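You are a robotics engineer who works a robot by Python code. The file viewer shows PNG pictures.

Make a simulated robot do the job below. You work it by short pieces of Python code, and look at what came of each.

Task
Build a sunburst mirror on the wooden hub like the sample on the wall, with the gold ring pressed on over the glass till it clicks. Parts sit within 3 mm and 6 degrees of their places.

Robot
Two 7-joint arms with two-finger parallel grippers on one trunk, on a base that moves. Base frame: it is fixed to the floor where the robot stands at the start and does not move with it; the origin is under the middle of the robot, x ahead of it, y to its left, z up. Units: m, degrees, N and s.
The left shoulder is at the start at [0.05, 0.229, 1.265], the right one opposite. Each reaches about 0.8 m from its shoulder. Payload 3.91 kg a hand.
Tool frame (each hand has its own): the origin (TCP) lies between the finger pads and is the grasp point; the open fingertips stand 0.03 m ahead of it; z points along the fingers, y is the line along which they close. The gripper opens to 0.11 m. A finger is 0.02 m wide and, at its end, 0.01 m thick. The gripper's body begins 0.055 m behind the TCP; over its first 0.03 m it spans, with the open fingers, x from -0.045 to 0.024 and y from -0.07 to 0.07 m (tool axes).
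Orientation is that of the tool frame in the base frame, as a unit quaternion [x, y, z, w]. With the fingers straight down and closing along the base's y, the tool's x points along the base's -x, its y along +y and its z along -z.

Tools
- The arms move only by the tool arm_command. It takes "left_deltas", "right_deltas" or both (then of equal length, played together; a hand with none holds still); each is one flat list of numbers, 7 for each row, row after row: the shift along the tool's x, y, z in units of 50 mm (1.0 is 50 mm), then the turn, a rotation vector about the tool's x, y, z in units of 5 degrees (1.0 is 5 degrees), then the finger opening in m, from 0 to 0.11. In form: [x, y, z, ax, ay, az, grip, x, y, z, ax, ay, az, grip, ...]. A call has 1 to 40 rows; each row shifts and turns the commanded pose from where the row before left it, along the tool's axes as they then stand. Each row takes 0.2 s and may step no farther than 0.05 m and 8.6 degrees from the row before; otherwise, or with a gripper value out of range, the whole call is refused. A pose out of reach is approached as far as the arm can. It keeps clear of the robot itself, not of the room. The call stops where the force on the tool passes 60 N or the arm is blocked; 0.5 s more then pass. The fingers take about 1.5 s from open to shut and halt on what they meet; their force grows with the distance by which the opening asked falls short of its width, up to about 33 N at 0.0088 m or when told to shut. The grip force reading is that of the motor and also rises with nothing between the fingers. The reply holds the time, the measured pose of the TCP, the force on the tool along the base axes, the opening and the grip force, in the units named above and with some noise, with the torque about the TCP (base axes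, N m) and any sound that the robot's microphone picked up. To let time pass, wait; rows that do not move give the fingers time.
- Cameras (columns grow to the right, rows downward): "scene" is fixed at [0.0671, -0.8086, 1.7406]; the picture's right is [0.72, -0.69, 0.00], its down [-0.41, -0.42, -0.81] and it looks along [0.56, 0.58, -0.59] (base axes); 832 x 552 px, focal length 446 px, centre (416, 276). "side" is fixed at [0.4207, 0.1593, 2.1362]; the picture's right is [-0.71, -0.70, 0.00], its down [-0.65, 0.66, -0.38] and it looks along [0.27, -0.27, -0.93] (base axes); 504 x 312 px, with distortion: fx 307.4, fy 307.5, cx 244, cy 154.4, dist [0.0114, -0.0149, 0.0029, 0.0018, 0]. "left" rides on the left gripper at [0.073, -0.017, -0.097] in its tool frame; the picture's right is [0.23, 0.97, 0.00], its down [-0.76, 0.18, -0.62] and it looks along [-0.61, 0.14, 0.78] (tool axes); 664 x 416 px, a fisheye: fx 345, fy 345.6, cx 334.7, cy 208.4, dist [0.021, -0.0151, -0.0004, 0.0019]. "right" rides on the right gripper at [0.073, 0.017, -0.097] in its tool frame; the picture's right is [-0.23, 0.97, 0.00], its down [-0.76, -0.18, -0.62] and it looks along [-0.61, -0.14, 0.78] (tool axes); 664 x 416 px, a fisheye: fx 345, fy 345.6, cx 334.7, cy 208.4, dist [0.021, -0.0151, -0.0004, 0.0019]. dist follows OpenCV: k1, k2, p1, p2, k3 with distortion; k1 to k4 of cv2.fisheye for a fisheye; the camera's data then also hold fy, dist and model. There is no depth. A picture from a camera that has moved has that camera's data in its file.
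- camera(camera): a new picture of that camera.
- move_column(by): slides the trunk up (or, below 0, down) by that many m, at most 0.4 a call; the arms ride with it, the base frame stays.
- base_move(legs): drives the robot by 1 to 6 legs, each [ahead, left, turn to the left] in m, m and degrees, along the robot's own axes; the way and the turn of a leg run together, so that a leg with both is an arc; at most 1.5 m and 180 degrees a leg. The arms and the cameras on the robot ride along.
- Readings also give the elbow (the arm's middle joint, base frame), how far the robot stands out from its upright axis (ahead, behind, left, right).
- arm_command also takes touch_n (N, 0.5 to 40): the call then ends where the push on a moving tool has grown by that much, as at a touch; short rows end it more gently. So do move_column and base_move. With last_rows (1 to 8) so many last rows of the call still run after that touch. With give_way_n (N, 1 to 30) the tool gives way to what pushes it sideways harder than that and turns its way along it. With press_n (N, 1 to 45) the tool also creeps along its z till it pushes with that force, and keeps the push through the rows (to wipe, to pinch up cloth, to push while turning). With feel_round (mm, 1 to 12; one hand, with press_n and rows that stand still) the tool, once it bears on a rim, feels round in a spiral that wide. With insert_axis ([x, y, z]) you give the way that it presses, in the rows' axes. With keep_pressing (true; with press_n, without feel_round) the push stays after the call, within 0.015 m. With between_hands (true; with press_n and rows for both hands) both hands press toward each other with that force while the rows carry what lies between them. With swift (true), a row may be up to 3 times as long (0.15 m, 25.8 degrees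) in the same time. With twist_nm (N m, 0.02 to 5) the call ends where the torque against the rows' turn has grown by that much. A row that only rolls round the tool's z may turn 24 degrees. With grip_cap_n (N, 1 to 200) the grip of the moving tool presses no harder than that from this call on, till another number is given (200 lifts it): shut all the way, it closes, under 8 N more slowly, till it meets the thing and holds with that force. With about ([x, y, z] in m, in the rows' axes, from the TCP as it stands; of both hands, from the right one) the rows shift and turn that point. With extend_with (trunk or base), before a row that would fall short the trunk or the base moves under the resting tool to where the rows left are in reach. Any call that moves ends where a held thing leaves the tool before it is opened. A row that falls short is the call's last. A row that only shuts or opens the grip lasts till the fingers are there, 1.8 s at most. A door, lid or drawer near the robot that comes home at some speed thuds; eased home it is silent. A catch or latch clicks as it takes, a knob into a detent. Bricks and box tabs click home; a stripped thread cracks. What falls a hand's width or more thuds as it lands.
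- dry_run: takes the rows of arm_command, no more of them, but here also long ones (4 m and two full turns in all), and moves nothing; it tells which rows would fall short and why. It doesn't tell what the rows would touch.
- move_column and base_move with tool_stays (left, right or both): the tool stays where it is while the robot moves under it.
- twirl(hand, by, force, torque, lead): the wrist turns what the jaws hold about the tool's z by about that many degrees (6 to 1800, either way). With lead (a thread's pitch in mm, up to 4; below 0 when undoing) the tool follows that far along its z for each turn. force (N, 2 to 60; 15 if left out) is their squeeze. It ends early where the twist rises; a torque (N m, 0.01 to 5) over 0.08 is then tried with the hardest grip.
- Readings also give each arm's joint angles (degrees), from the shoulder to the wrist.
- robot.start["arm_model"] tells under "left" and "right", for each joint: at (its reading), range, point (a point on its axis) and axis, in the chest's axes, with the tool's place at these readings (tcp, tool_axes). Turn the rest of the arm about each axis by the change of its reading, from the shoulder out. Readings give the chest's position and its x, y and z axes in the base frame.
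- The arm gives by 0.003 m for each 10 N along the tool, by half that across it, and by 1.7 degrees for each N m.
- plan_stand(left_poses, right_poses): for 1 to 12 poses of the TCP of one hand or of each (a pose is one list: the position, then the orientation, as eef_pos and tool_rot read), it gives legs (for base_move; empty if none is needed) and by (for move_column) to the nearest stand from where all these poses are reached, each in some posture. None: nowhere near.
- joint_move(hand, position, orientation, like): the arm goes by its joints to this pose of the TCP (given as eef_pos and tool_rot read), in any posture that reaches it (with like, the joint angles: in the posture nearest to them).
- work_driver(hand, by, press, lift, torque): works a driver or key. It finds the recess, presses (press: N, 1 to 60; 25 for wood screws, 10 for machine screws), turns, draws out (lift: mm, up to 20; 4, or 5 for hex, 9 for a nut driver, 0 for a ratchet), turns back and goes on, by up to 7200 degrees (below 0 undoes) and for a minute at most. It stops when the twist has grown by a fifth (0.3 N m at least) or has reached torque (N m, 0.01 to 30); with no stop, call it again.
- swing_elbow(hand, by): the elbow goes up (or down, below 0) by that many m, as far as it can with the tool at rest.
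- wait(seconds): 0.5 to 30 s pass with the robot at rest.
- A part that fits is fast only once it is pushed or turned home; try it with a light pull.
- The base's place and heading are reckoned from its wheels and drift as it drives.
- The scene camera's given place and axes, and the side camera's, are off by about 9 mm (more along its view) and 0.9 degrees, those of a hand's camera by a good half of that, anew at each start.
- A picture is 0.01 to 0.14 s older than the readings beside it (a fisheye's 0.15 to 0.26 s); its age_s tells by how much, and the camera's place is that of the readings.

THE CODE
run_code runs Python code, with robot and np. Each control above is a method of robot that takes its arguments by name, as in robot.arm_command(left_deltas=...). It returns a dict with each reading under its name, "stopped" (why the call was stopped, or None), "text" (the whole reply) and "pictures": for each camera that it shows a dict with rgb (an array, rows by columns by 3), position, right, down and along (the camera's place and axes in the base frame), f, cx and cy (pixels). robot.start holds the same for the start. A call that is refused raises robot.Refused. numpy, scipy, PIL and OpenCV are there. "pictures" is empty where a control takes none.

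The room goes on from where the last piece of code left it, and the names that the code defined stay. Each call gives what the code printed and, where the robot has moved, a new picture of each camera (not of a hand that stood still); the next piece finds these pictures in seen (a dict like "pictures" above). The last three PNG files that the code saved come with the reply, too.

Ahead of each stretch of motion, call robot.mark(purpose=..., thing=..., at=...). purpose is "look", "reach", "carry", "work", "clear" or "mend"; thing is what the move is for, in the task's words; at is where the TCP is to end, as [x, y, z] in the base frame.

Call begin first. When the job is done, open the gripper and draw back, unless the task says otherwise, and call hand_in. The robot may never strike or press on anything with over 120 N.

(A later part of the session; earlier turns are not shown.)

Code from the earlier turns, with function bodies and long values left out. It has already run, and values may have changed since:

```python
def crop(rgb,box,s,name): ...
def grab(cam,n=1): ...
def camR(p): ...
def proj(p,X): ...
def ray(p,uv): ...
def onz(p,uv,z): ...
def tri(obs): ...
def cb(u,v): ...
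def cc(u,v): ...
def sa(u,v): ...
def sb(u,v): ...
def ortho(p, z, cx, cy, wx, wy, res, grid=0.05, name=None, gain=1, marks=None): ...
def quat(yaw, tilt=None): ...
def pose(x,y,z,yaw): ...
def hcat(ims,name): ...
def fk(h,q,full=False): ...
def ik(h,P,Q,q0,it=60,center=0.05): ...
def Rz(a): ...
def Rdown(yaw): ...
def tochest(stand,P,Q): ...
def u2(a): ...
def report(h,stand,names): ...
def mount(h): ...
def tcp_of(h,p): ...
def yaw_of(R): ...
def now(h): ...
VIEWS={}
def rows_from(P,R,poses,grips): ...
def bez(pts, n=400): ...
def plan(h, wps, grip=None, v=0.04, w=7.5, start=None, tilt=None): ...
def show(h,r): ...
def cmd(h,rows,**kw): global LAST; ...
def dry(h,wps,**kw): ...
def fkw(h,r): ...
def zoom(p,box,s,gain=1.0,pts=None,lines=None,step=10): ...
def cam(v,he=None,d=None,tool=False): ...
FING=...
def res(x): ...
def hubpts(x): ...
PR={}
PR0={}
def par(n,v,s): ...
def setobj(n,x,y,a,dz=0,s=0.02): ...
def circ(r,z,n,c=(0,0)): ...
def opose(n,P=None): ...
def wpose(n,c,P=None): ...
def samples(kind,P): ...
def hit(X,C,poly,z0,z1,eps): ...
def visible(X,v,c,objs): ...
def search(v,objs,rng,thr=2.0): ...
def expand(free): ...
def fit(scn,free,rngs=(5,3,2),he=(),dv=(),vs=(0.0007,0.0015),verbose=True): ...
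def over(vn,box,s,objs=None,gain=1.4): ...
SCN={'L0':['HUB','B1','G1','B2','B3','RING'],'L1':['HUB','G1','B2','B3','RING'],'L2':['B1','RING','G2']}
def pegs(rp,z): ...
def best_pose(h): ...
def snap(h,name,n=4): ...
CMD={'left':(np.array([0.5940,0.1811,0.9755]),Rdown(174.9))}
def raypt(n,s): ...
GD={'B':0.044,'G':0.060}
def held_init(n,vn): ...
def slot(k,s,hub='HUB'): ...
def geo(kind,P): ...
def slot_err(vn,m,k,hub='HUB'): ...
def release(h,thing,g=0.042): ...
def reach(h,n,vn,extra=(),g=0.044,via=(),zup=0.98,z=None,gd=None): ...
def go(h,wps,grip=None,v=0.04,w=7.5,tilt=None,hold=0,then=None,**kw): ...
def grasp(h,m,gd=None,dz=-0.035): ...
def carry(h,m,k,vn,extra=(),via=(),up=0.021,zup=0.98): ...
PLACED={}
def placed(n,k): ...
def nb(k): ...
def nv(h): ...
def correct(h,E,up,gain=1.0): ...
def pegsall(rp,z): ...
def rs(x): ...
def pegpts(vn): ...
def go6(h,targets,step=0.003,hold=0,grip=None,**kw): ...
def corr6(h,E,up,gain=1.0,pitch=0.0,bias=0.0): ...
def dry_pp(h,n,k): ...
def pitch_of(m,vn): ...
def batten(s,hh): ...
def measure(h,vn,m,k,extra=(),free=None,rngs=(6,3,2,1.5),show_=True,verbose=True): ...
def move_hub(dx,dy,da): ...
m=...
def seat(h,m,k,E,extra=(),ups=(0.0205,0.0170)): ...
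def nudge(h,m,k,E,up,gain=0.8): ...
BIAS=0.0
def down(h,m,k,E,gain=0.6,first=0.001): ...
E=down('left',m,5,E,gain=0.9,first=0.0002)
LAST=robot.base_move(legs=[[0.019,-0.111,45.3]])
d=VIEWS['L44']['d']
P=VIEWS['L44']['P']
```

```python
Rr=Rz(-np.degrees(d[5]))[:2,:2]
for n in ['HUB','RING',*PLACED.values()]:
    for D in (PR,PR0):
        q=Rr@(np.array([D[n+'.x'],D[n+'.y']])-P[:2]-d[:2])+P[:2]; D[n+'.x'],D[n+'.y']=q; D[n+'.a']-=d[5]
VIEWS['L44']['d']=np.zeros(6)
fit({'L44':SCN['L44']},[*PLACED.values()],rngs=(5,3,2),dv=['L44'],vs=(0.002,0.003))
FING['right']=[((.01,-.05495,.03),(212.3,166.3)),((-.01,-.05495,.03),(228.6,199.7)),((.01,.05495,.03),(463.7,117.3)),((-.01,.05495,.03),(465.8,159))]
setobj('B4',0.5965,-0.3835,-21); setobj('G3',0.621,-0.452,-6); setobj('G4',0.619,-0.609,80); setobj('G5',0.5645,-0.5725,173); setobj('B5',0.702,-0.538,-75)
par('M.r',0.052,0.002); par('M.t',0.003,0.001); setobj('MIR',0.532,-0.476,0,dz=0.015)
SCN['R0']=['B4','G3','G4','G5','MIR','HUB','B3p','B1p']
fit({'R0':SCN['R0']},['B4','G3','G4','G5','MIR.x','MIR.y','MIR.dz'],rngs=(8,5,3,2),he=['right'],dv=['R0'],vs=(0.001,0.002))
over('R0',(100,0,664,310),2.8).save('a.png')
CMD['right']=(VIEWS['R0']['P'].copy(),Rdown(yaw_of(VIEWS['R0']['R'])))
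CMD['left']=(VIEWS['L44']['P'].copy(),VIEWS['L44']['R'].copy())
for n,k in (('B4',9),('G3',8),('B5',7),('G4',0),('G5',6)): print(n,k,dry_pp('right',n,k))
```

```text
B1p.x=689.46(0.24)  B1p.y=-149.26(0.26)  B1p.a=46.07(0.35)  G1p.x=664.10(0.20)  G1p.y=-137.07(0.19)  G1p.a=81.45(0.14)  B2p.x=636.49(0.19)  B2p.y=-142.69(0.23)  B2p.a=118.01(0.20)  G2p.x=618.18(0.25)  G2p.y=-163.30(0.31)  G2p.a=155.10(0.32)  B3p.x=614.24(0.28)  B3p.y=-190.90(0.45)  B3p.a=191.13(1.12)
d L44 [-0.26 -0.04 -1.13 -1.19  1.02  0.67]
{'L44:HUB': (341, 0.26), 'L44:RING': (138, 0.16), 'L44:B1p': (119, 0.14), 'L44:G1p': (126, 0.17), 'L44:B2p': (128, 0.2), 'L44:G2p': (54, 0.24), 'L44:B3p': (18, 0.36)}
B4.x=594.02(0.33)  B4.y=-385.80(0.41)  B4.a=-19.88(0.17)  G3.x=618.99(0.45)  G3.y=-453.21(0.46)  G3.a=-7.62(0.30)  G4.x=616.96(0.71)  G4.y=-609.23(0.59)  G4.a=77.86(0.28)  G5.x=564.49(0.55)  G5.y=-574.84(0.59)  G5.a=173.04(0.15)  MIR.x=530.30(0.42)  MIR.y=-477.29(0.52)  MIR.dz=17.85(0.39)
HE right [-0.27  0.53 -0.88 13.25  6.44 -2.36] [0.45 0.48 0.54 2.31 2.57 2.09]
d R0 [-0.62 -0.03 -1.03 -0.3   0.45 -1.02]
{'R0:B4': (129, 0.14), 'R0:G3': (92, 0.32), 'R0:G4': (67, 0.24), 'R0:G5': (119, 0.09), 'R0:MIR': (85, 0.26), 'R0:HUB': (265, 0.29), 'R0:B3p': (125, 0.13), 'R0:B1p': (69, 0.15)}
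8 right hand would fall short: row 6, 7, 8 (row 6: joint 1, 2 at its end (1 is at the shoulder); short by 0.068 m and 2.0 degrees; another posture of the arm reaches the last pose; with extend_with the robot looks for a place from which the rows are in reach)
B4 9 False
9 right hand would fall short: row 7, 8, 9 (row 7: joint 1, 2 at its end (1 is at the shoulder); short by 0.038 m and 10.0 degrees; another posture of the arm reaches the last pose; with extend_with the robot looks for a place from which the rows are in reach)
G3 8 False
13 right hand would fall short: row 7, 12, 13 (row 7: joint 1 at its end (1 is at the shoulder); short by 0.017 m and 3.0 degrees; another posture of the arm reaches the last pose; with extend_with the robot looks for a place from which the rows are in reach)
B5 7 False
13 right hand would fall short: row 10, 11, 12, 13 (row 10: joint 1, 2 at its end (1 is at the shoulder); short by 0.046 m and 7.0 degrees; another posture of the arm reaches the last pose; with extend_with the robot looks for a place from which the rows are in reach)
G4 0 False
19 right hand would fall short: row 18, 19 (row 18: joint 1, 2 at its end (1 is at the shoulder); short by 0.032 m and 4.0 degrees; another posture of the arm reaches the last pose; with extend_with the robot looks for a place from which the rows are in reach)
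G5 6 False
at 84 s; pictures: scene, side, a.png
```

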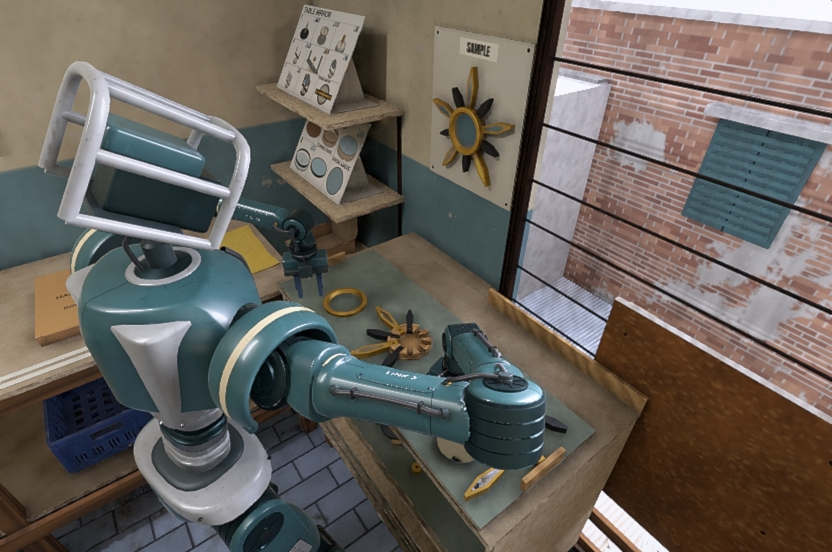

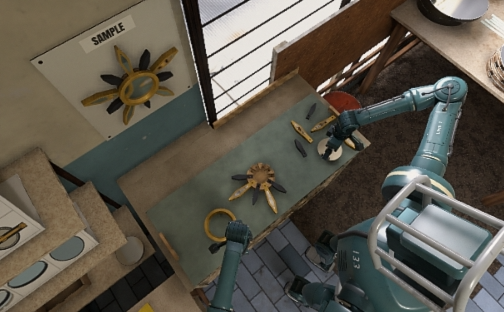

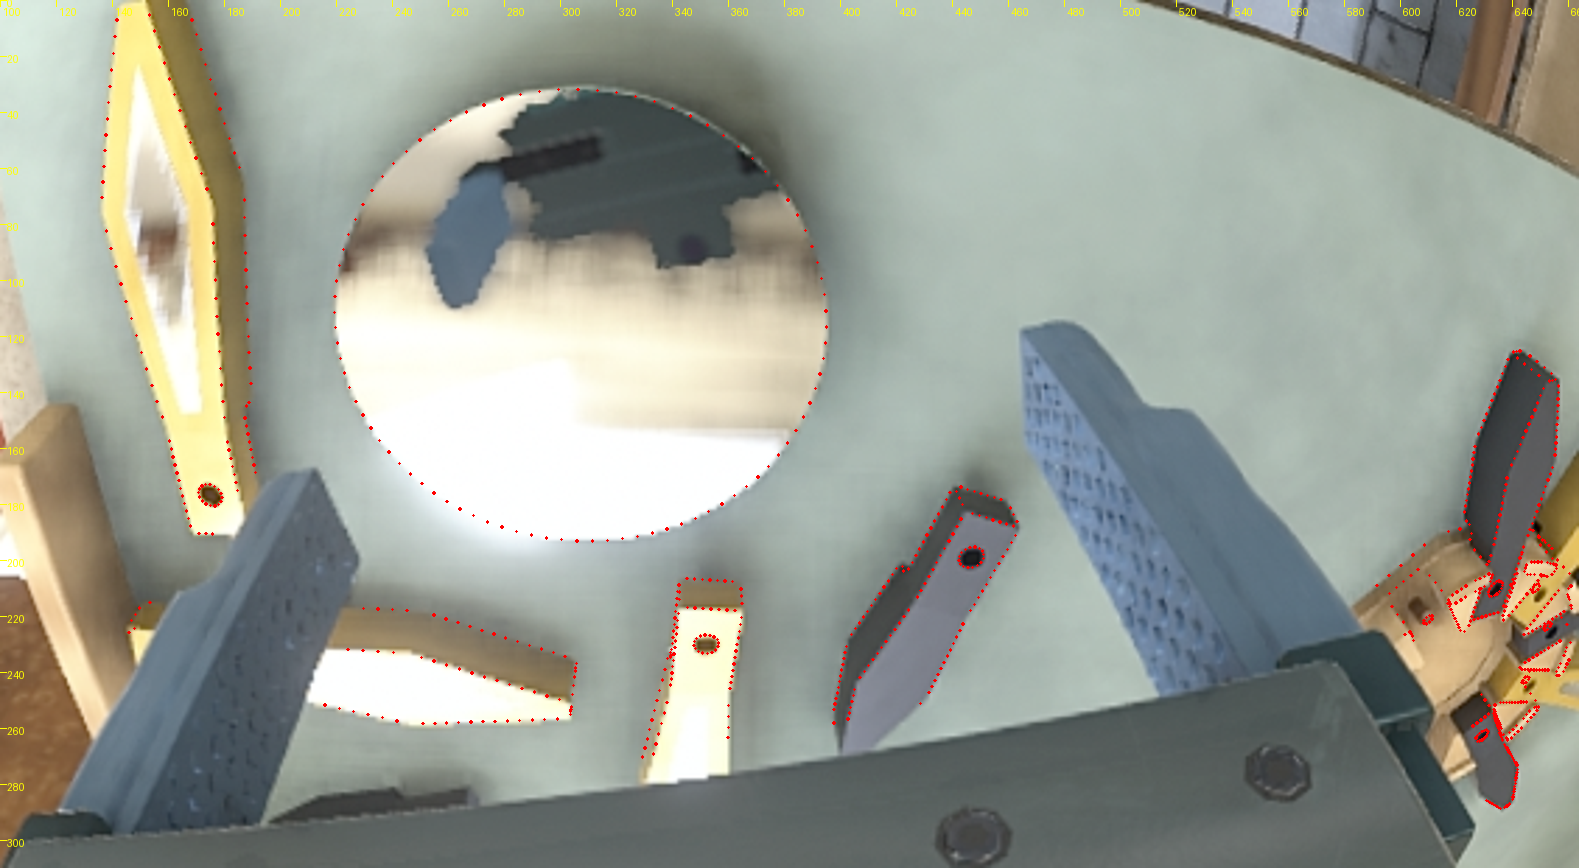

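```python
C=np.array(LAST['chest axes']).T; cp=np.array(LAST['chest position']); q0=np.array(LAST['right_joint angles'])
def ikw(h,P,R,q,**kw): return ik(h,C.T@(np.array(P)-cp),C.T@R,q,**kw)
xy=raypt('B4',0.044); a=np.degrees(PR['B4.a'])+180
for like in ([85,85,-100,105,87,-70,60],[70,85,-80,105,80,-70,60]):
    q1,e=ikw('right',[*xy,1.0],Rdown(a),like,center=0); print(q1.round(1),e,'elbow',C@fk('right',q1,True)[2][3]+cp)
    for f in np.linspace(0,1,7):
        P,R=fk('right',q0+(q1-q0)*f); print('  ',C@P+cp,(C@R)[:,2])
    q=q1
    for n,k in (('B4',9),('G3',8),('B5',7),('G4',0),('G5',6)):
        for nm,(p,aa) in ((n,(raypt(n,GD[n[0]]),np.degrees(PR[n+'.a']))),(k,slot(k,GD[n[0]]))):
            q[6]=0; P,R=fk('right',q); y0=yaw_of(C@R)
            q,e=ikw('right',[*p,0.93],Rdown(y0),q,center=0); print('     ',nm,q[:6].round(0),round(e,4),'j7',round((q[6]-(aa+180-y0)+180)%360-180))
```

```text
[ 86.3  63.8 -99.  104.4  85.3 -78.6  70.4] 0.0 elbow [ 0.4335 -0.615   1.251 ]
   [ 0.5252 -0.4577  1.0003] [-0.0009 -0.0012 -1.    ]
   [ 0.5321 -0.4906  0.9971] [ 0.0146  0.0315 -0.9994]
   [ 0.539  -0.4936  0.9837] [ 0.0097  0.0995 -0.995 ]
   [ 0.5532 -0.4724  0.9701] [-0.0087  0.1638 -0.9865]
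   [ 0.5749 -0.4399  0.9656] [-0.0312  0.184  -0.9824]
   [ 0.6024 -0.4114  0.9747] [-0.0369  0.132  -0.9906]
   [ 0.6354 -0.4008  1.    ] [ 0.  0. -1.]
      B4 [  79.   61. -102.  100.   81.  -70.] 0.0 j7 71
      9 [ 79.  22. -98.  61.  87. -74.] 0.0 j7 74
      G3 [  79.   63. -101.   89.   85.  -69.] 0.0 j7 45
      8 [  79.   34. -100.   77.   84.  -73.] 0.0 j7 115
      B5 [ 77.  63. -99.  64.  94. -69.] 0.0 j7 85
      7 [  79.   41. -101.   93.   80.  -72.] 0.0 j7 161
      G4 [  79.   77. -104.   91.   87.  -66.] 0.0 j7 -54
      0 [ 79.  11. -98.  48.  89. -75.] 0.0 j7 36
      G5 [  80.   96. -109.  113.   78.  -63.] 0.0 j7 -143
      6 [  80.   41. -104.  105.   77.  -72.] 0.0 j7 -151
[ 71.3  63.7 -80.1 104.4  80.3 -85.3  69.6] 2.0770370905276122e-16 elbow [ 0.4272 -0.6159  1.2176]
   [ 0.5252 -0.4577  1.0003] [-0.0009 -0.0012 -1.    ]
   [ 0.5348 -0.4914  0.9994] [ 0.0192  0.0123 -0.9997]
   [ 0.5429 -0.4999  0.9891] [ 0.017   0.0576 -0.9982]
   [ 0.5567 -0.4861  0.9771] [ 0.002   0.107  -0.9943]
   [ 0.5778 -0.4578  0.9717] [-0.017   0.129  -0.9915]
   [ 0.6046 -0.4258  0.9785] [-0.0246  0.0975 -0.9949]
   [ 0.6354 -0.4008  1.    ] [ 0.  0. -1.]
      B4 [ 65.  61. -84. 100.  75. -77.] 0.0 j7 69
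      9 [ 71.  22. -83.  61.  75. -81.] 0.0 j7 73
      G3 [ 65.  63. -82.  89.  79. -75.] 0.0 j7 44
      8 [ 69.  34. -83.  77.  74. -82.] 0.0 j7 113
      B5 [ 65.  63. -79.  64.  85. -75.] 0.0 j7 85
      7 [ 67.  41. -84.  93.  72. -82.] 0.0 j7 159
      G4 [ 61.  77. -82.  91.  83. -70.] 0.0 j7 -54
      0 [ 72.  11. -82.  48.  74. -81.] 0.0 j7 35
      G5 [ 55.  96. -86. 113.  80. -60.] 0.0 j7 -143
      6 [ 62.  42. -82. 105.  68. -85.] 0.0 j7 -156
at 84 s; pictures: none, as the robot has not moved
```

```python
robot.mark(purpose='reach',thing='black ray',at=[*xy,0.926])
LAST=robot.joint_move(hand='right',position=[float(xy[0]),float(xy[1]),1.025],orientation=[float(x) for x in quat(a)],like=[82,64,-92,105,84,-83,70]); show('right',LAST)
CMD['right']=(np.array([*xy,1.025]),Rdown(a))
for n,k in (('B4',9),('G3',8),('B5',7),('G4',0),('G5',6)): print(n,k,dry_pp('right',n,k))
```

```text
t 88.3 stopped None {'eef_pos': [0.6339, -0.4011, 1.0247], 'wrist_force': [-0.3, -0.1, -0.1], 'torque': [0.02, 0.0, 0.0], 'gripper_width': 0.1099, 'finger_force': 0.0, 'joint angles': [81.3, 64.6, -87.8, 105.4, 85.0, -85.6, 70.2]} chest [0.1505, -0.1566, 1.2625]
7 every row is in reach
B4 9 True
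8 every row is in reach
G3 8 True
12 every row is in reach
B5 7 True
15 every row is in reach
G4 0 True
19 right hand would fall short: row 11, 12, 13, 14, 15, 16, 17, 18, 19 (row 11: joint 6, 7 at its end (1 is at the shoulder); short by 0.007 m and 7.0 degrees; another posture of the arm reaches the last pose; with extend_with the robot looks for a place from which the rows are in reach)
G5 6 False
at 88 s; pictures: scene, right, side
```

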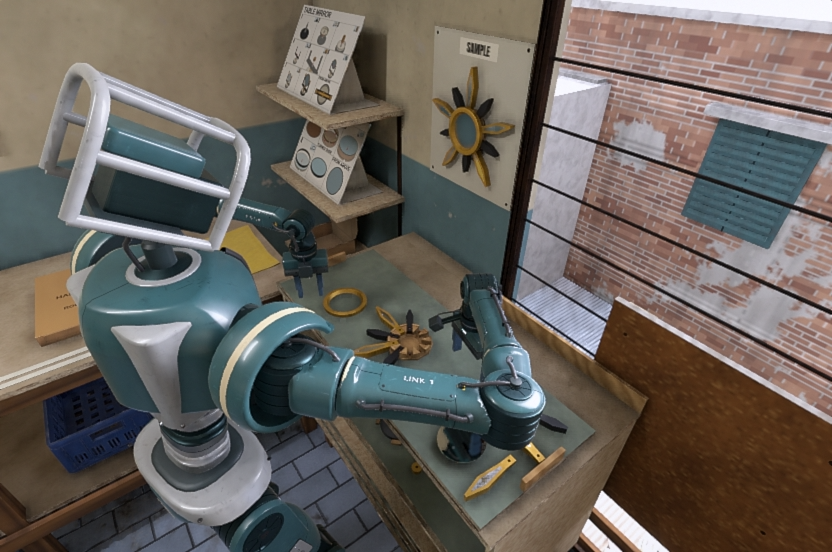

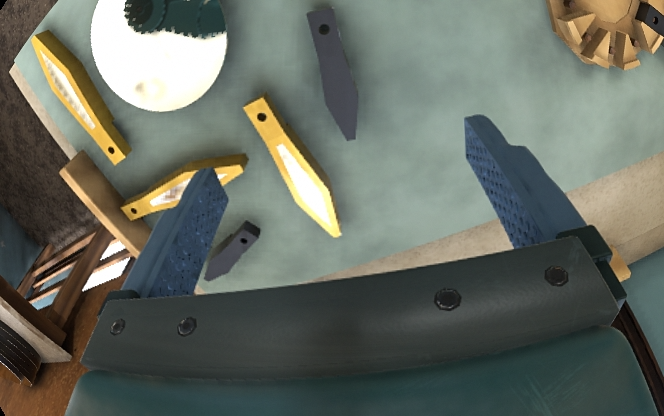

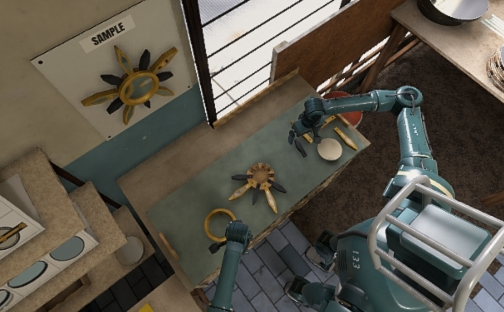

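```python
vn=nv('right'); snap('right',vn); SCN[vn]=['B4','G3','G4','G5','B5','MIR','HUB','B1p']
fit({vn:SCN[vn]},['B5'],rngs=(10,6,3),dv=[vn],vs=(0.002,0.003))
RF=['B4','G3','G4','G5','B5','MIR.x','MIR.y','MIR.dz','M.r','HUB','B1p','B3p']
fit({v:SCN[v] for v in ('R0','R1')},RF,rngs=(4,3,2),he=['right'],dv=['R0','R1'],vs=(0.001,0.002))
over('R1',(20,0,664,310),2.4).save('b.png')
xy=raypt('B4',0.044); a=np.degrees(PR['B4.a'])+180
go('right',[(*xy,PR['zt']+0.036,a)],grip=0.044,v=0.018,hold=2)
vn=nv('right'); snap('right',vn); SCN[vn]=['B4','G3','G4','G5','MIR','HUB']; fit({vn:SCN[vn]},[],rngs=(10,6,3,2),dv=[vn],vs=(0.002,0.003)); m=held_init('B4',vn)
over(vn,(20,0,664,310),2.4).save('a.png')
hcat([zoom(VIEWS[vn],(250,140,310,210),10,1.2),zoom(VIEWS[vn],(370,115,430,185),10,1.2)],'c.png')
```

```text
R1 tcp [ 0.6354 -0.4011  1.025 ] yaw 160.11 z [-0.0007  0.0006 -1.    ]
B5.x=699.25(0.21)  B5.y=-541.87(0.31)  B5.a=-74.77(0.27)
d R1 [-1.23 -0.09 -0.6  -0.75 -1.31 -0.68]
{'R1:B4': (137, 0.25), 'R1:G3': (150, 0.18), 'R1:G4': (126, 0.17), 'R1:G5': (143, 0.06), 'R1:B5': (135, 0.17), 'R1:MIR': (60, 0.16), 'R1:HUB': (234, 0.12), 'R1:B1p': (33, 0.57)}
B4.x=594.87(0.53)  B4.y=-386.01(0.40)  B4.a=-19.59(0.17)  G3.x=620.32(0.66)  G3.y=-453.40(0.41)  G3.a=-7.29(0.16)  G4.x=618.45(0.99)  G4.y=-609.51(0.45)  G4.a=77.95(0.16)  G5.x=565.98(0.91)  G5.y=-575.28(0.49)  G5.a=173.31(0.16)  B5.x=700.60(0.86)  B5.y=-541.64(0.49)  B5.a=-74.60(0.23)  MIR.x=531.36(0.70)  MIR.y=-477.73(0.49)  MIR.dz=18.08(0.22)  M.r=52.00(0.09)  HUB.x=658.69(0.36)  HUB.y=-182.11(0.35)  HUB.a=11.57(0.16)  B1p.x=689.13(0.38)  B1p.y=-148.74(0.38)  B1p.a=46.16(0.28)  B3p.x=614.50(0.35)  B3p.y=-190.72(0.36)  B3p.a=191.30(0.32)
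HE right [-0.39  0.28 -0.79 13.53  6.87 -5.29] [0.39 0.4  0.46 1.52 1.91 2.44]
d R0 [ 0.34 -0.46 -0.66 -0.07  1.01 -0.09]
d R1 [-0.25 -0.02 -0.49 -0.91 -0.26 -0.1 ]
{'R0:B4': (129, 0.13), 'R0:G3': (92, 0.33), 'R0:G4': (64, 0.22), 'R0:G5': (119, 0.1), 'R0:MIR': (85, 0.28), 'R0:HUB': (265, 0.18), 'R0:B3p': (120, 0.1), 'R0:B1p': (73, 0.09), 'R1:B4': (137, 0.25), 'R1:G3': (149, 0.15), 'R1:G4': (125, 0.13), 'R1:G5': (145, 0.06), 'R1:B5': (135, 0.17), 'R1:MIR': (60, 0.13), 'R1:HUB': (234, 0.09), 'R1:B1p': (43, 0.29)}
t 90.3 stopped None {'eef_pos': [0.637, -0.4006, 0.9247], 'wrist_force': [-0.1, 0.5, 0.2], 'torque': [0.0, -0.01, 0.04], 'gripper_width': 0.0438, 'finger_force': 0.1, 'joint angles': [70.3, 60.8, -91.2, 99.2, 77.3, -73.6, 69.6]} chest [0.1506, -0.1565, 1.2625]
   > left_mean force: [-0.1, -0.02, 0.28]
   > right_mean force: [0.42, -0.06, -0.31]
   > right joints allow a turn about the tool's z of: [100.0, -240.0]
   rows 10 at [ 0.6369 -0.4003  0.9259] err mm [ 0.6  0.5 -0.9] rot [-0.02  0.07 -0.29]
R2 tcp [ 0.6369 -0.4003  0.9259] yaw 160.12 z [-0.0013 -0.0003 -1.    ]

d R2 [-0.68 -0.52 -0.42  0.89  1.95  0.35]
{'R2:B4': (135, 0.19), 'R2:G3': (55, 0.15), 'R2:G4': (118, 0.09), 'R2:G5': (76, 0.17), 'R2:MIR': (49, 0.25), 'R2:HUB': (17, 0.14)}
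in hand [ 43.79   0.1  -34.83] -179.73
at 90 s; pictures: scene, right, side, b.png, a.png, c.png
```

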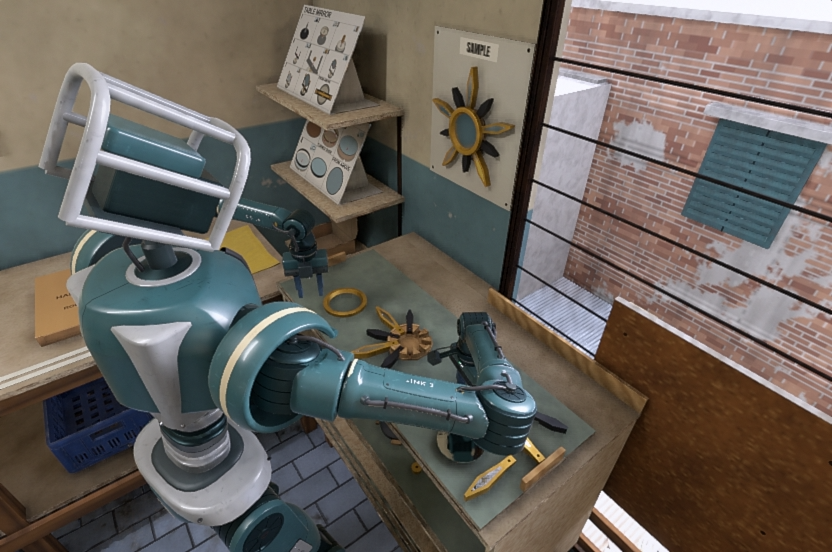

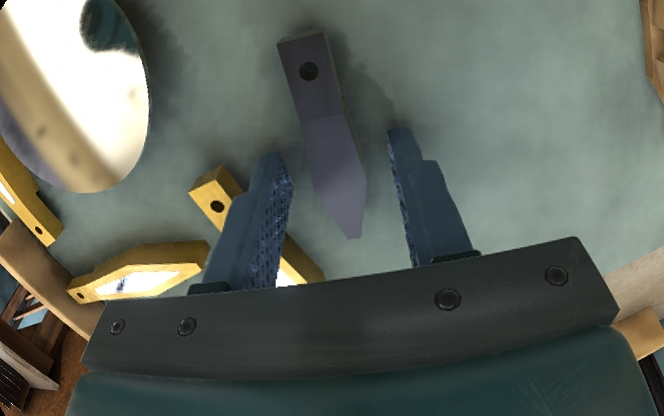

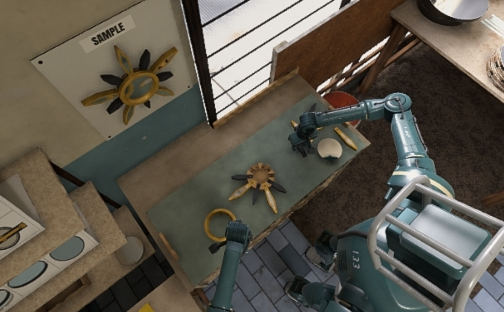

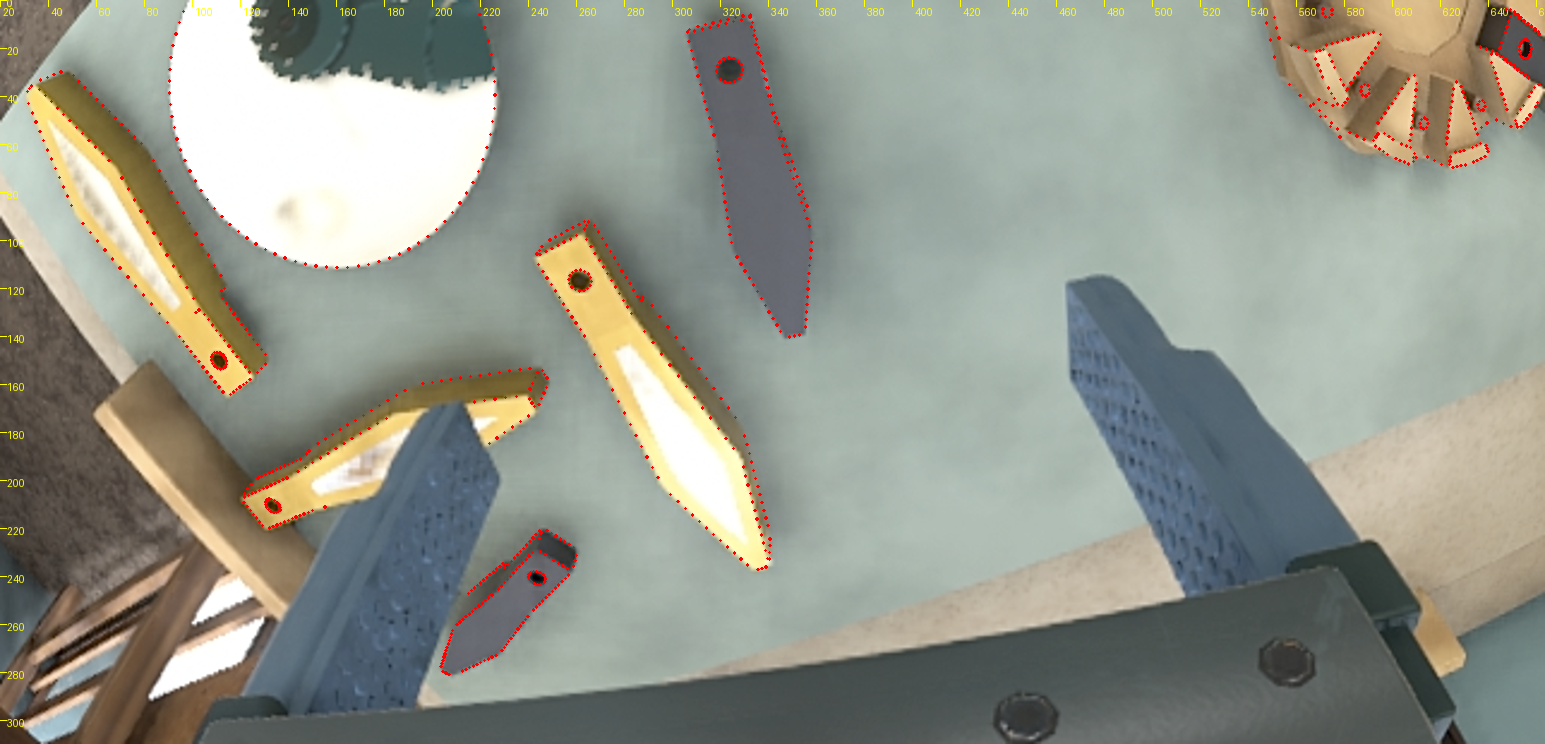

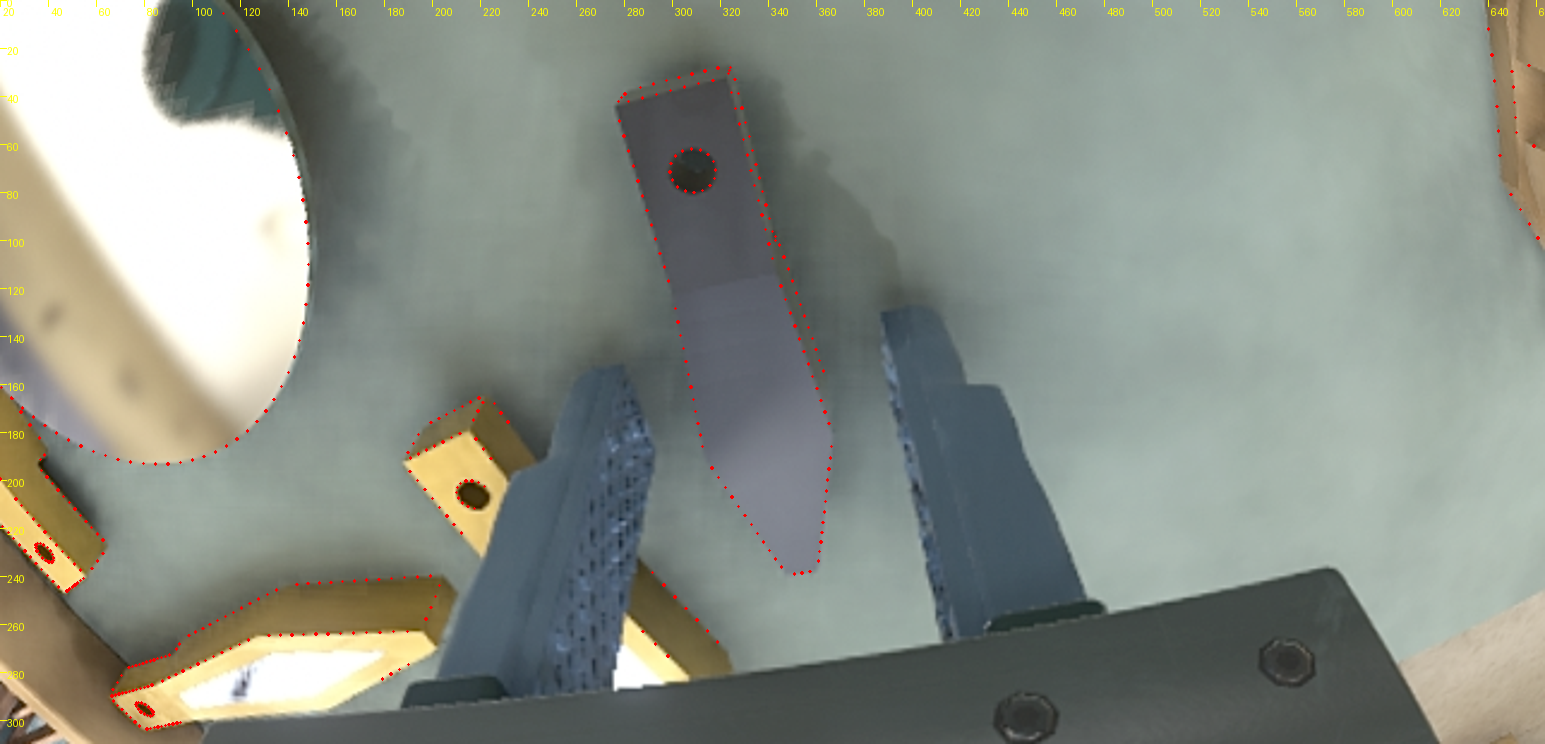

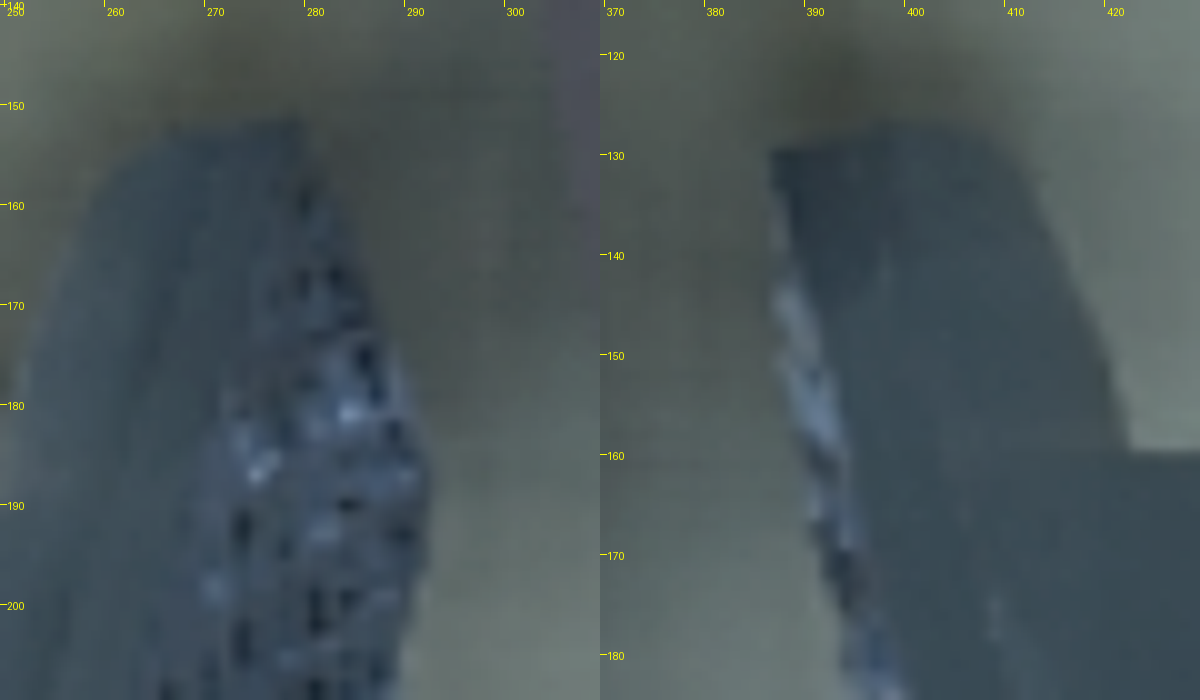

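```python
FING['right']+=[((.01,-.0219,.03),(279.3,151.3)),((-.01,-.0219,.03),(293,186)),((.01,.0219,.03),(386.3,129.6))]
fit({v:SCN[v] for v in ('R0','R1','R2')},RF,rngs=(3,2),he=['right'],dv=['R0','R1','R2'],vs=(0.001,0.002))
m=held_init('B4','R2')
ESS={'right':np.array([0.3,0.3,-0.4])/1000,'left':np.array([0.7,0.9,0])/1000}
def settled(h,E):
    e,ea,Rs,tb,vn=E; r=VIEWS[vn]['P']-CMD[h][0]-ESS[h]
    return (e-0.8*Rs.T@r,ea,Rs,tb,vn)
def seat(h,m,k,E,ups=(0.0205,0.0170)):
    E=settled(h,E)
    for i,up in enumerate(ups):
        if i>0 and abs(E[0][1])<0.0005 and abs(E[0][0]-BIAS)<0.0007 and abs(E[1])<0.7: break
        p=pitch_of(m,E[4]); kw=dict(gain=0.9 if i==0 else 0.8,bias=BIAS,pitch=-p if abs(p)>1.0 else 0)
        if i>0 and abs(E[1])<0.6: E=(E[0],0,*E[2:])
        go6(h,[corr6(h,E,max(E[0][2]-0.002,up+0.002),**kw),corr6(h,E,up,**kw)],step=0.003,hold=2); E=measure(h,nv(h),m,k,verbose=False)
    if not(abs(E[0][1])<0.0009 and abs(E[0][0]-BIAS)<0.0013): print('NOT ALIGNED'); return E
    return down(h,m,k,E)
if grasp('right',m,dz=-0.034):
    E=carry('right',m,9,nv('right'),up=0.027)
    vn=E[4]; vv=['R0','R1','R2',vn]
    fit({v:SCN[v] for v in vv},RF+[m+'.*'],rngs=(3,2,1.5),he=['right'],dv=vv,vs=(0.001,0.002))
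    E=measure('right',vn,m,9)
```

```text
B4.x=595.17(0.46)  B4.y=-385.92(0.37)  B4.a=-19.51(0.14)  G3.x=620.75(0.57)  G3.y=-453.26(0.38)  G3.a=-7.24(0.15)  G4.x=619.01(0.86)  G4.y=-609.30(0.42)  G4.a=78.02(0.14)  G5.x=566.39(0.79)  G5.y=-575.10(0.45)  G5.a=173.32(0.14)  B5.x=701.06(0.75)  B5.y=-541.44(0.46)  B5.a=-74.53(0.22)  MIR.x=531.72(0.61)  MIR.y=-477.64(0.45)  MIR.dz=17.86(0.15)  M.r=52.00(0.07)  HUB.x=658.75(0.35)  HUB.y=-182.08(0.34)  HUB.a=11.62(0.15)  B1p.x=689.16(0.38)  B1p.y=-148.70(0.36)  B1p.a=46.22(0.28)  B3p.x=614.57(0.34)  B3p.y=-190.73(0.35)  B3p.a=191.41(0.31)
HE right [-0.53  0.26 -0.72 13.59  6.43 -6.15] [0.32 0.31 0.4  1.26 1.63 2.2 ]
d R0 [ 0.44 -0.42 -0.78 -0.32  0.49 -0.21]
d R1 [-0.21  0.17 -0.57 -1.03 -0.75 -0.03]
d R2 [-0.56 -0.35 -0.45  0.62  0.87  0.33]
{'R0:B4': (129, 0.13), 'R0:G3': (92, 0.32), 'R0:G4': (64, 0.25), 'R0:G5': (117, 0.09), 'R0:MIR': (85, 0.31), 'R0:HUB': (264, 0.18), 'R0:B3p': (120, 0.09), 'R0:B1p': (72, 0.09), 'R1:B4': (137, 0.23), 'R1:G3': (148, 0.15), 'R1:G4': (124, 0.15), 'R1:G5': (145, 0.06), 'R1:B5': (135, 0.16), 'R1:MIR': (60, 0.13), 'R1:HUB': (234, 0.1), 'R1:B1p': (43, 0.29), 'R2:B4': (135, 0.15), 'R2:G3': (53, 0.09), 'R2:G4': (118, 0.09), 'R2:G5': (75, 0.15), 'R2:MIR': (49, 0.13), 'R2:HUB': (17, 0.14)}
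in hand [ 43.63   0.11 -34.76] -179.64
t 91.1 stopped None {'eef_pos': [0.6369, -0.4006, 0.9247], 'wrist_force': [-1.1, -0.1, 0.1], 'torque': [0.01, -0.04, 0.0], 'gripper_width': 0.0203, 'finger_force': 32.5, 'joint angles': [70.3, 60.8, -91.2, 99.2, 77.3, -73.6, 69.1]} chest [0.1506, -0.1565, 1.2625]
   > left_mean force: [-0.17, -0.09, -0.01]
   > right_mean force: [0.0, 0.14, -0.13]
   > right joints allow a turn about the tool's z of: [100.0, -240.0]
t 93.8 stopped None {'eef_pos': [0.739, -0.2193, 0.9519], 'wrist_force': [0.5, -0.8, 0.0], 'torque': [0.0, 0.0, 0.01], 'gripper_width': 0.0203, 'finger_force': 32.7, 'joint angles': [76.7, 23.9, -89.5, 64.2, 81.2, -80.2, 74.6]} chest [0.151, -0.1581, 1.2629]
   > left_mean force: [-0.17, 0.0, -0.01]
   > right_mean force: [-0.03, 0.25, -0.56]
   > right joints allow a turn about the tool's z of: [100.0, -240.0]
   rows 13 at [ 0.7389 -0.2199  0.9526] err mm [-0.6 -1.2  0.8] rot [ 0.13 -0.03  0.16]
R3 tcp [ 0.7389 -0.2199  0.9526] yaw 155.78 z [ 0.0005  0.0023 -1.    ]
B4@.x=43.64(0.15)  B4@.y=-0.27(0.11)  B4@.a=179.74(0.09)  B4@.dz=-33.95(0.39)  B4@.rx=0.14(0.33)  B4@.ry=-0.05(0.28)  B1p.x=689.21(0.24)  B1p.y=-148.78(0.23)  B1p.a=46.43(0.27)
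d R3 [-1.99  0.48  0.3   0.19 -0.44  1.71]
{'R3:HUB': (182, 0.16), 'R3:B4@': (109, 0.16), 'R3:B1p': (30, 0.11)}
R3 B4@ hole vs peg: radial, lateral, up mm [-2.03 -1.58 28.22] yaw -0.0 pitch(tip up) 0.03 roll 0.29
B4.x=595.24(0.44)  B4.y=-385.96(0.35)  B4.a=-19.53(0.13)  G3.x=620.79(0.55)  G3.y=-453.32(0.35)  G3.a=-7.26(0.13)  G4.x=618.96(0.83)  G4.y=-609.36(0.37)  G4.a=77.99(0.13)  G5.x=566.37(0.77)  G5.y=-575.14(0.41)  G5.a=173.29(0.13)  B5.x=701.07(0.72)  B5.y=-541.54(0.40)  B5.a=-74.58(0.19)  MIR.x=531.73(0.59)  MIR.y=-477.65(0.42)  MIR.dz=17.87(0.12)  M.r=52.00(0.05)  HUB.x=658.96(0.32)  HUB.y=-182.12(0.31)  HUB.a=11.56(0.13)  B1p.x=689.34(0.35)  B1p.y=-148.77(0.33)  B1p.a=46.18(0.19)  B3p.x=614.72(0.33)  B3p.y=-190.70(0.33)  B3p.a=191.43(0.25)  B4@.x=43.73(0.28)  B4@.y=-0.28(0.23)  B4@.a=179.73(0.15)  B4@.dz=-33.85(0.51)  B4@.rx=0.14(0.33)  B4@.ry=-0.05(0.28)
HE right [-0.44  0.27 -0.82 13.53  6.43 -5.84] [0.3  0.29 0.36 1.13 1.4  2.12]
d R0 [ 0.58 -0.41 -0.85 -0.3   0.68 -0.4 ]
d R1 [-0.05  0.1  -0.66 -1.14 -0.65 -0.29]
d R2 [-0.4  -0.44 -0.54  0.65  1.04  0.11]
d R3 [-1.74  0.29  0.17  0.05 -0.32  0.56]
{'R0:B4': (127, 0.13), 'R0:G3': (92, 0.32), 'R0:G4': (64, 0.25), 'R0:G5': (118, 0.09), 'R0:MIR': (85, 0.32), 'R0:HUB': (255, 0.17), 'R0:B3p': (122, 0.1), 'R0:B1p': (73, 0.1), 'R1:B4': (136, 0.22), 'R1:G3': (147, 0.15), 'R1:G4': (123, 0.15), 'R1:G5': (144, 0.06), 'R1:B5': (134, 0.17), 'R1:MIR': (60, 0.13), 'R1:HUB': (232, 0.09), 'R1:B1p': (44, 0.29), 'R2:B4': (134, 0.15), 'R2:G3': (54, 0.09), 'R2:G4': (118, 0.1), 'R2:G5': (75, 0.15), 'R2:MIR': (49, 0.13), 'R2:HUB': (17, 0.14), 'R3:HUB': (182, 0.15), 'R3:B4@': (109, 0.16), 'R3:B1p': (29, 0.14)}
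B4@.x=43.73(0.15)  B4@.y=-0.28(0.11)  B4@.a=179.73(0.09)  B4@.dz=-33.85(0.39)  B4@.rx=0.14(0.33)  B4@.ry=-0.05(0.28)  B1p.x=689.38(0.24)  B1p.y=-148.81(0.23)  B1p.a=46.30(0.27)
d R3 [-1.74  0.32  0.19  0.13 -0.44  0.96]
{'R3:HUB': (182, 0.16), 'R3:B4@': (109, 0.16), 'R3:B1p': (29, 0.11)}
R3 B4@ hole vs peg: radial, lateral, up mm [-2.03 -1.58 28.21] yaw 0.0 pitch(tip up) 0.04 roll 0.29
at 94 s; pictures: scene, right, side, a.png
```

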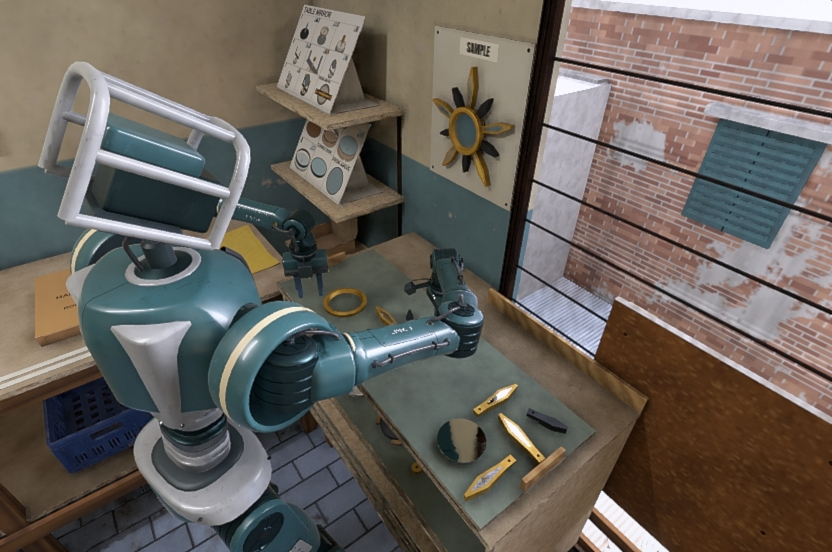

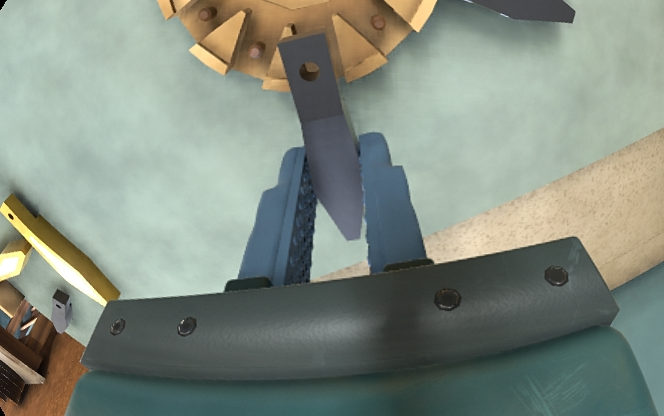

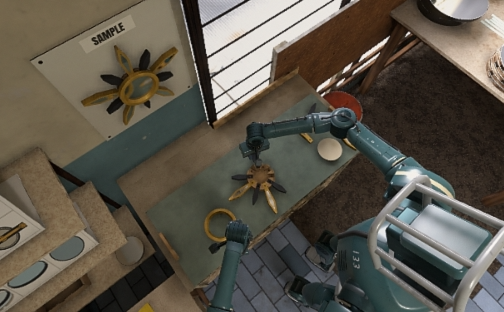

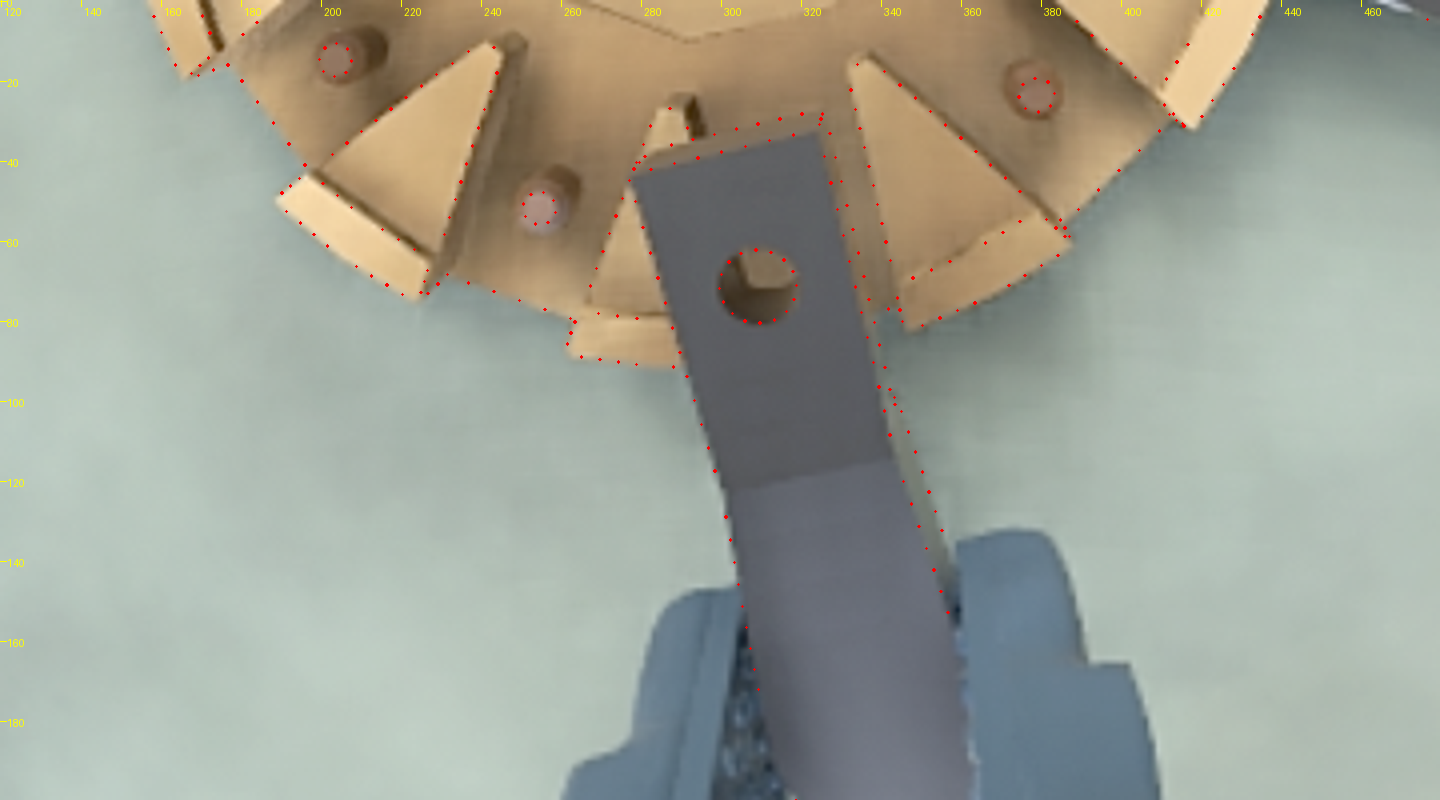

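```python
E=seat('right',m,9,E)
```

```text
t 94.9 stopped None {'eef_pos': [0.7408, -0.22, 0.9471], 'wrist_force': [-0.5, 0.3, 0.1], 'torque': [-0.01, 0.04, -0.01], 'gripper_width': 0.0203, 'finger_force': 32.9, 'joint angles': [76.1, 23.3, -89.5, 62.9, 80.9, -79.6, 73.8]} chest [0.151, -0.1581, 1.2629]
   > left_mean force: [-0.19, 0.19, 0.21]
   > right_mean force: [-0.16, -0.04, -1.14]
   > right joints allow a turn about the tool's z of: [100.0, -240.0]
   rows 5 at [ 0.7412 -0.22    0.9468] err mm [ 0.  -0.7  1.7] rot [ 0.14 -0.07  0.26]
R4 tcp [ 0.7412 -0.22    0.9468] yaw 155.88 z [ 0.0012  0.0025 -1.    ]
R4 B4@ hole vs peg: radial, lateral, up mm [ 0.25 -1.06 21.82] yaw 0.04 pitch(tip up) 0.13 roll 0.31
t 95.8 stopped None {'eef_pos': [0.7411, -0.2203, 0.9406], 'wrist_force': [0.1, 0.2, 0.3], 'torque': [-0.01, 0.03, 0.02], 'gripper_width': 0.0203, 'finger_force': 32.8, 'joint angles': [75.5, 23.1, -89.6, 62.3, 80.6, -79.1, 73.6]} chest [0.151, -0.1581, 1.2629]
   > left_mean force: [-0.14, 0.33, -0.14]
   > right_mean force: [-0.2, 0.19, -0.72]
   > right joints allow a turn about the tool's z of: [100.0, -240.0]
   rows 4 at [ 0.7409 -0.2205  0.9404] err mm [-0.4 -2.1  0.2] rot [ 0.12 -0.01  0.19]
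R5 tcp [ 0.7409 -0.2205  0.9404] yaw 155.82 z [ 0.0002  0.002  -1.    ]
R5 B4@ hole vs peg: radial, lateral, up mm [ 0.1  -0.98 15.73] yaw 0.03 pitch(tip up) 0.06 roll 0.3
NOT ALIGNED
at 96 s; pictures: scene, right, side, a.png
```

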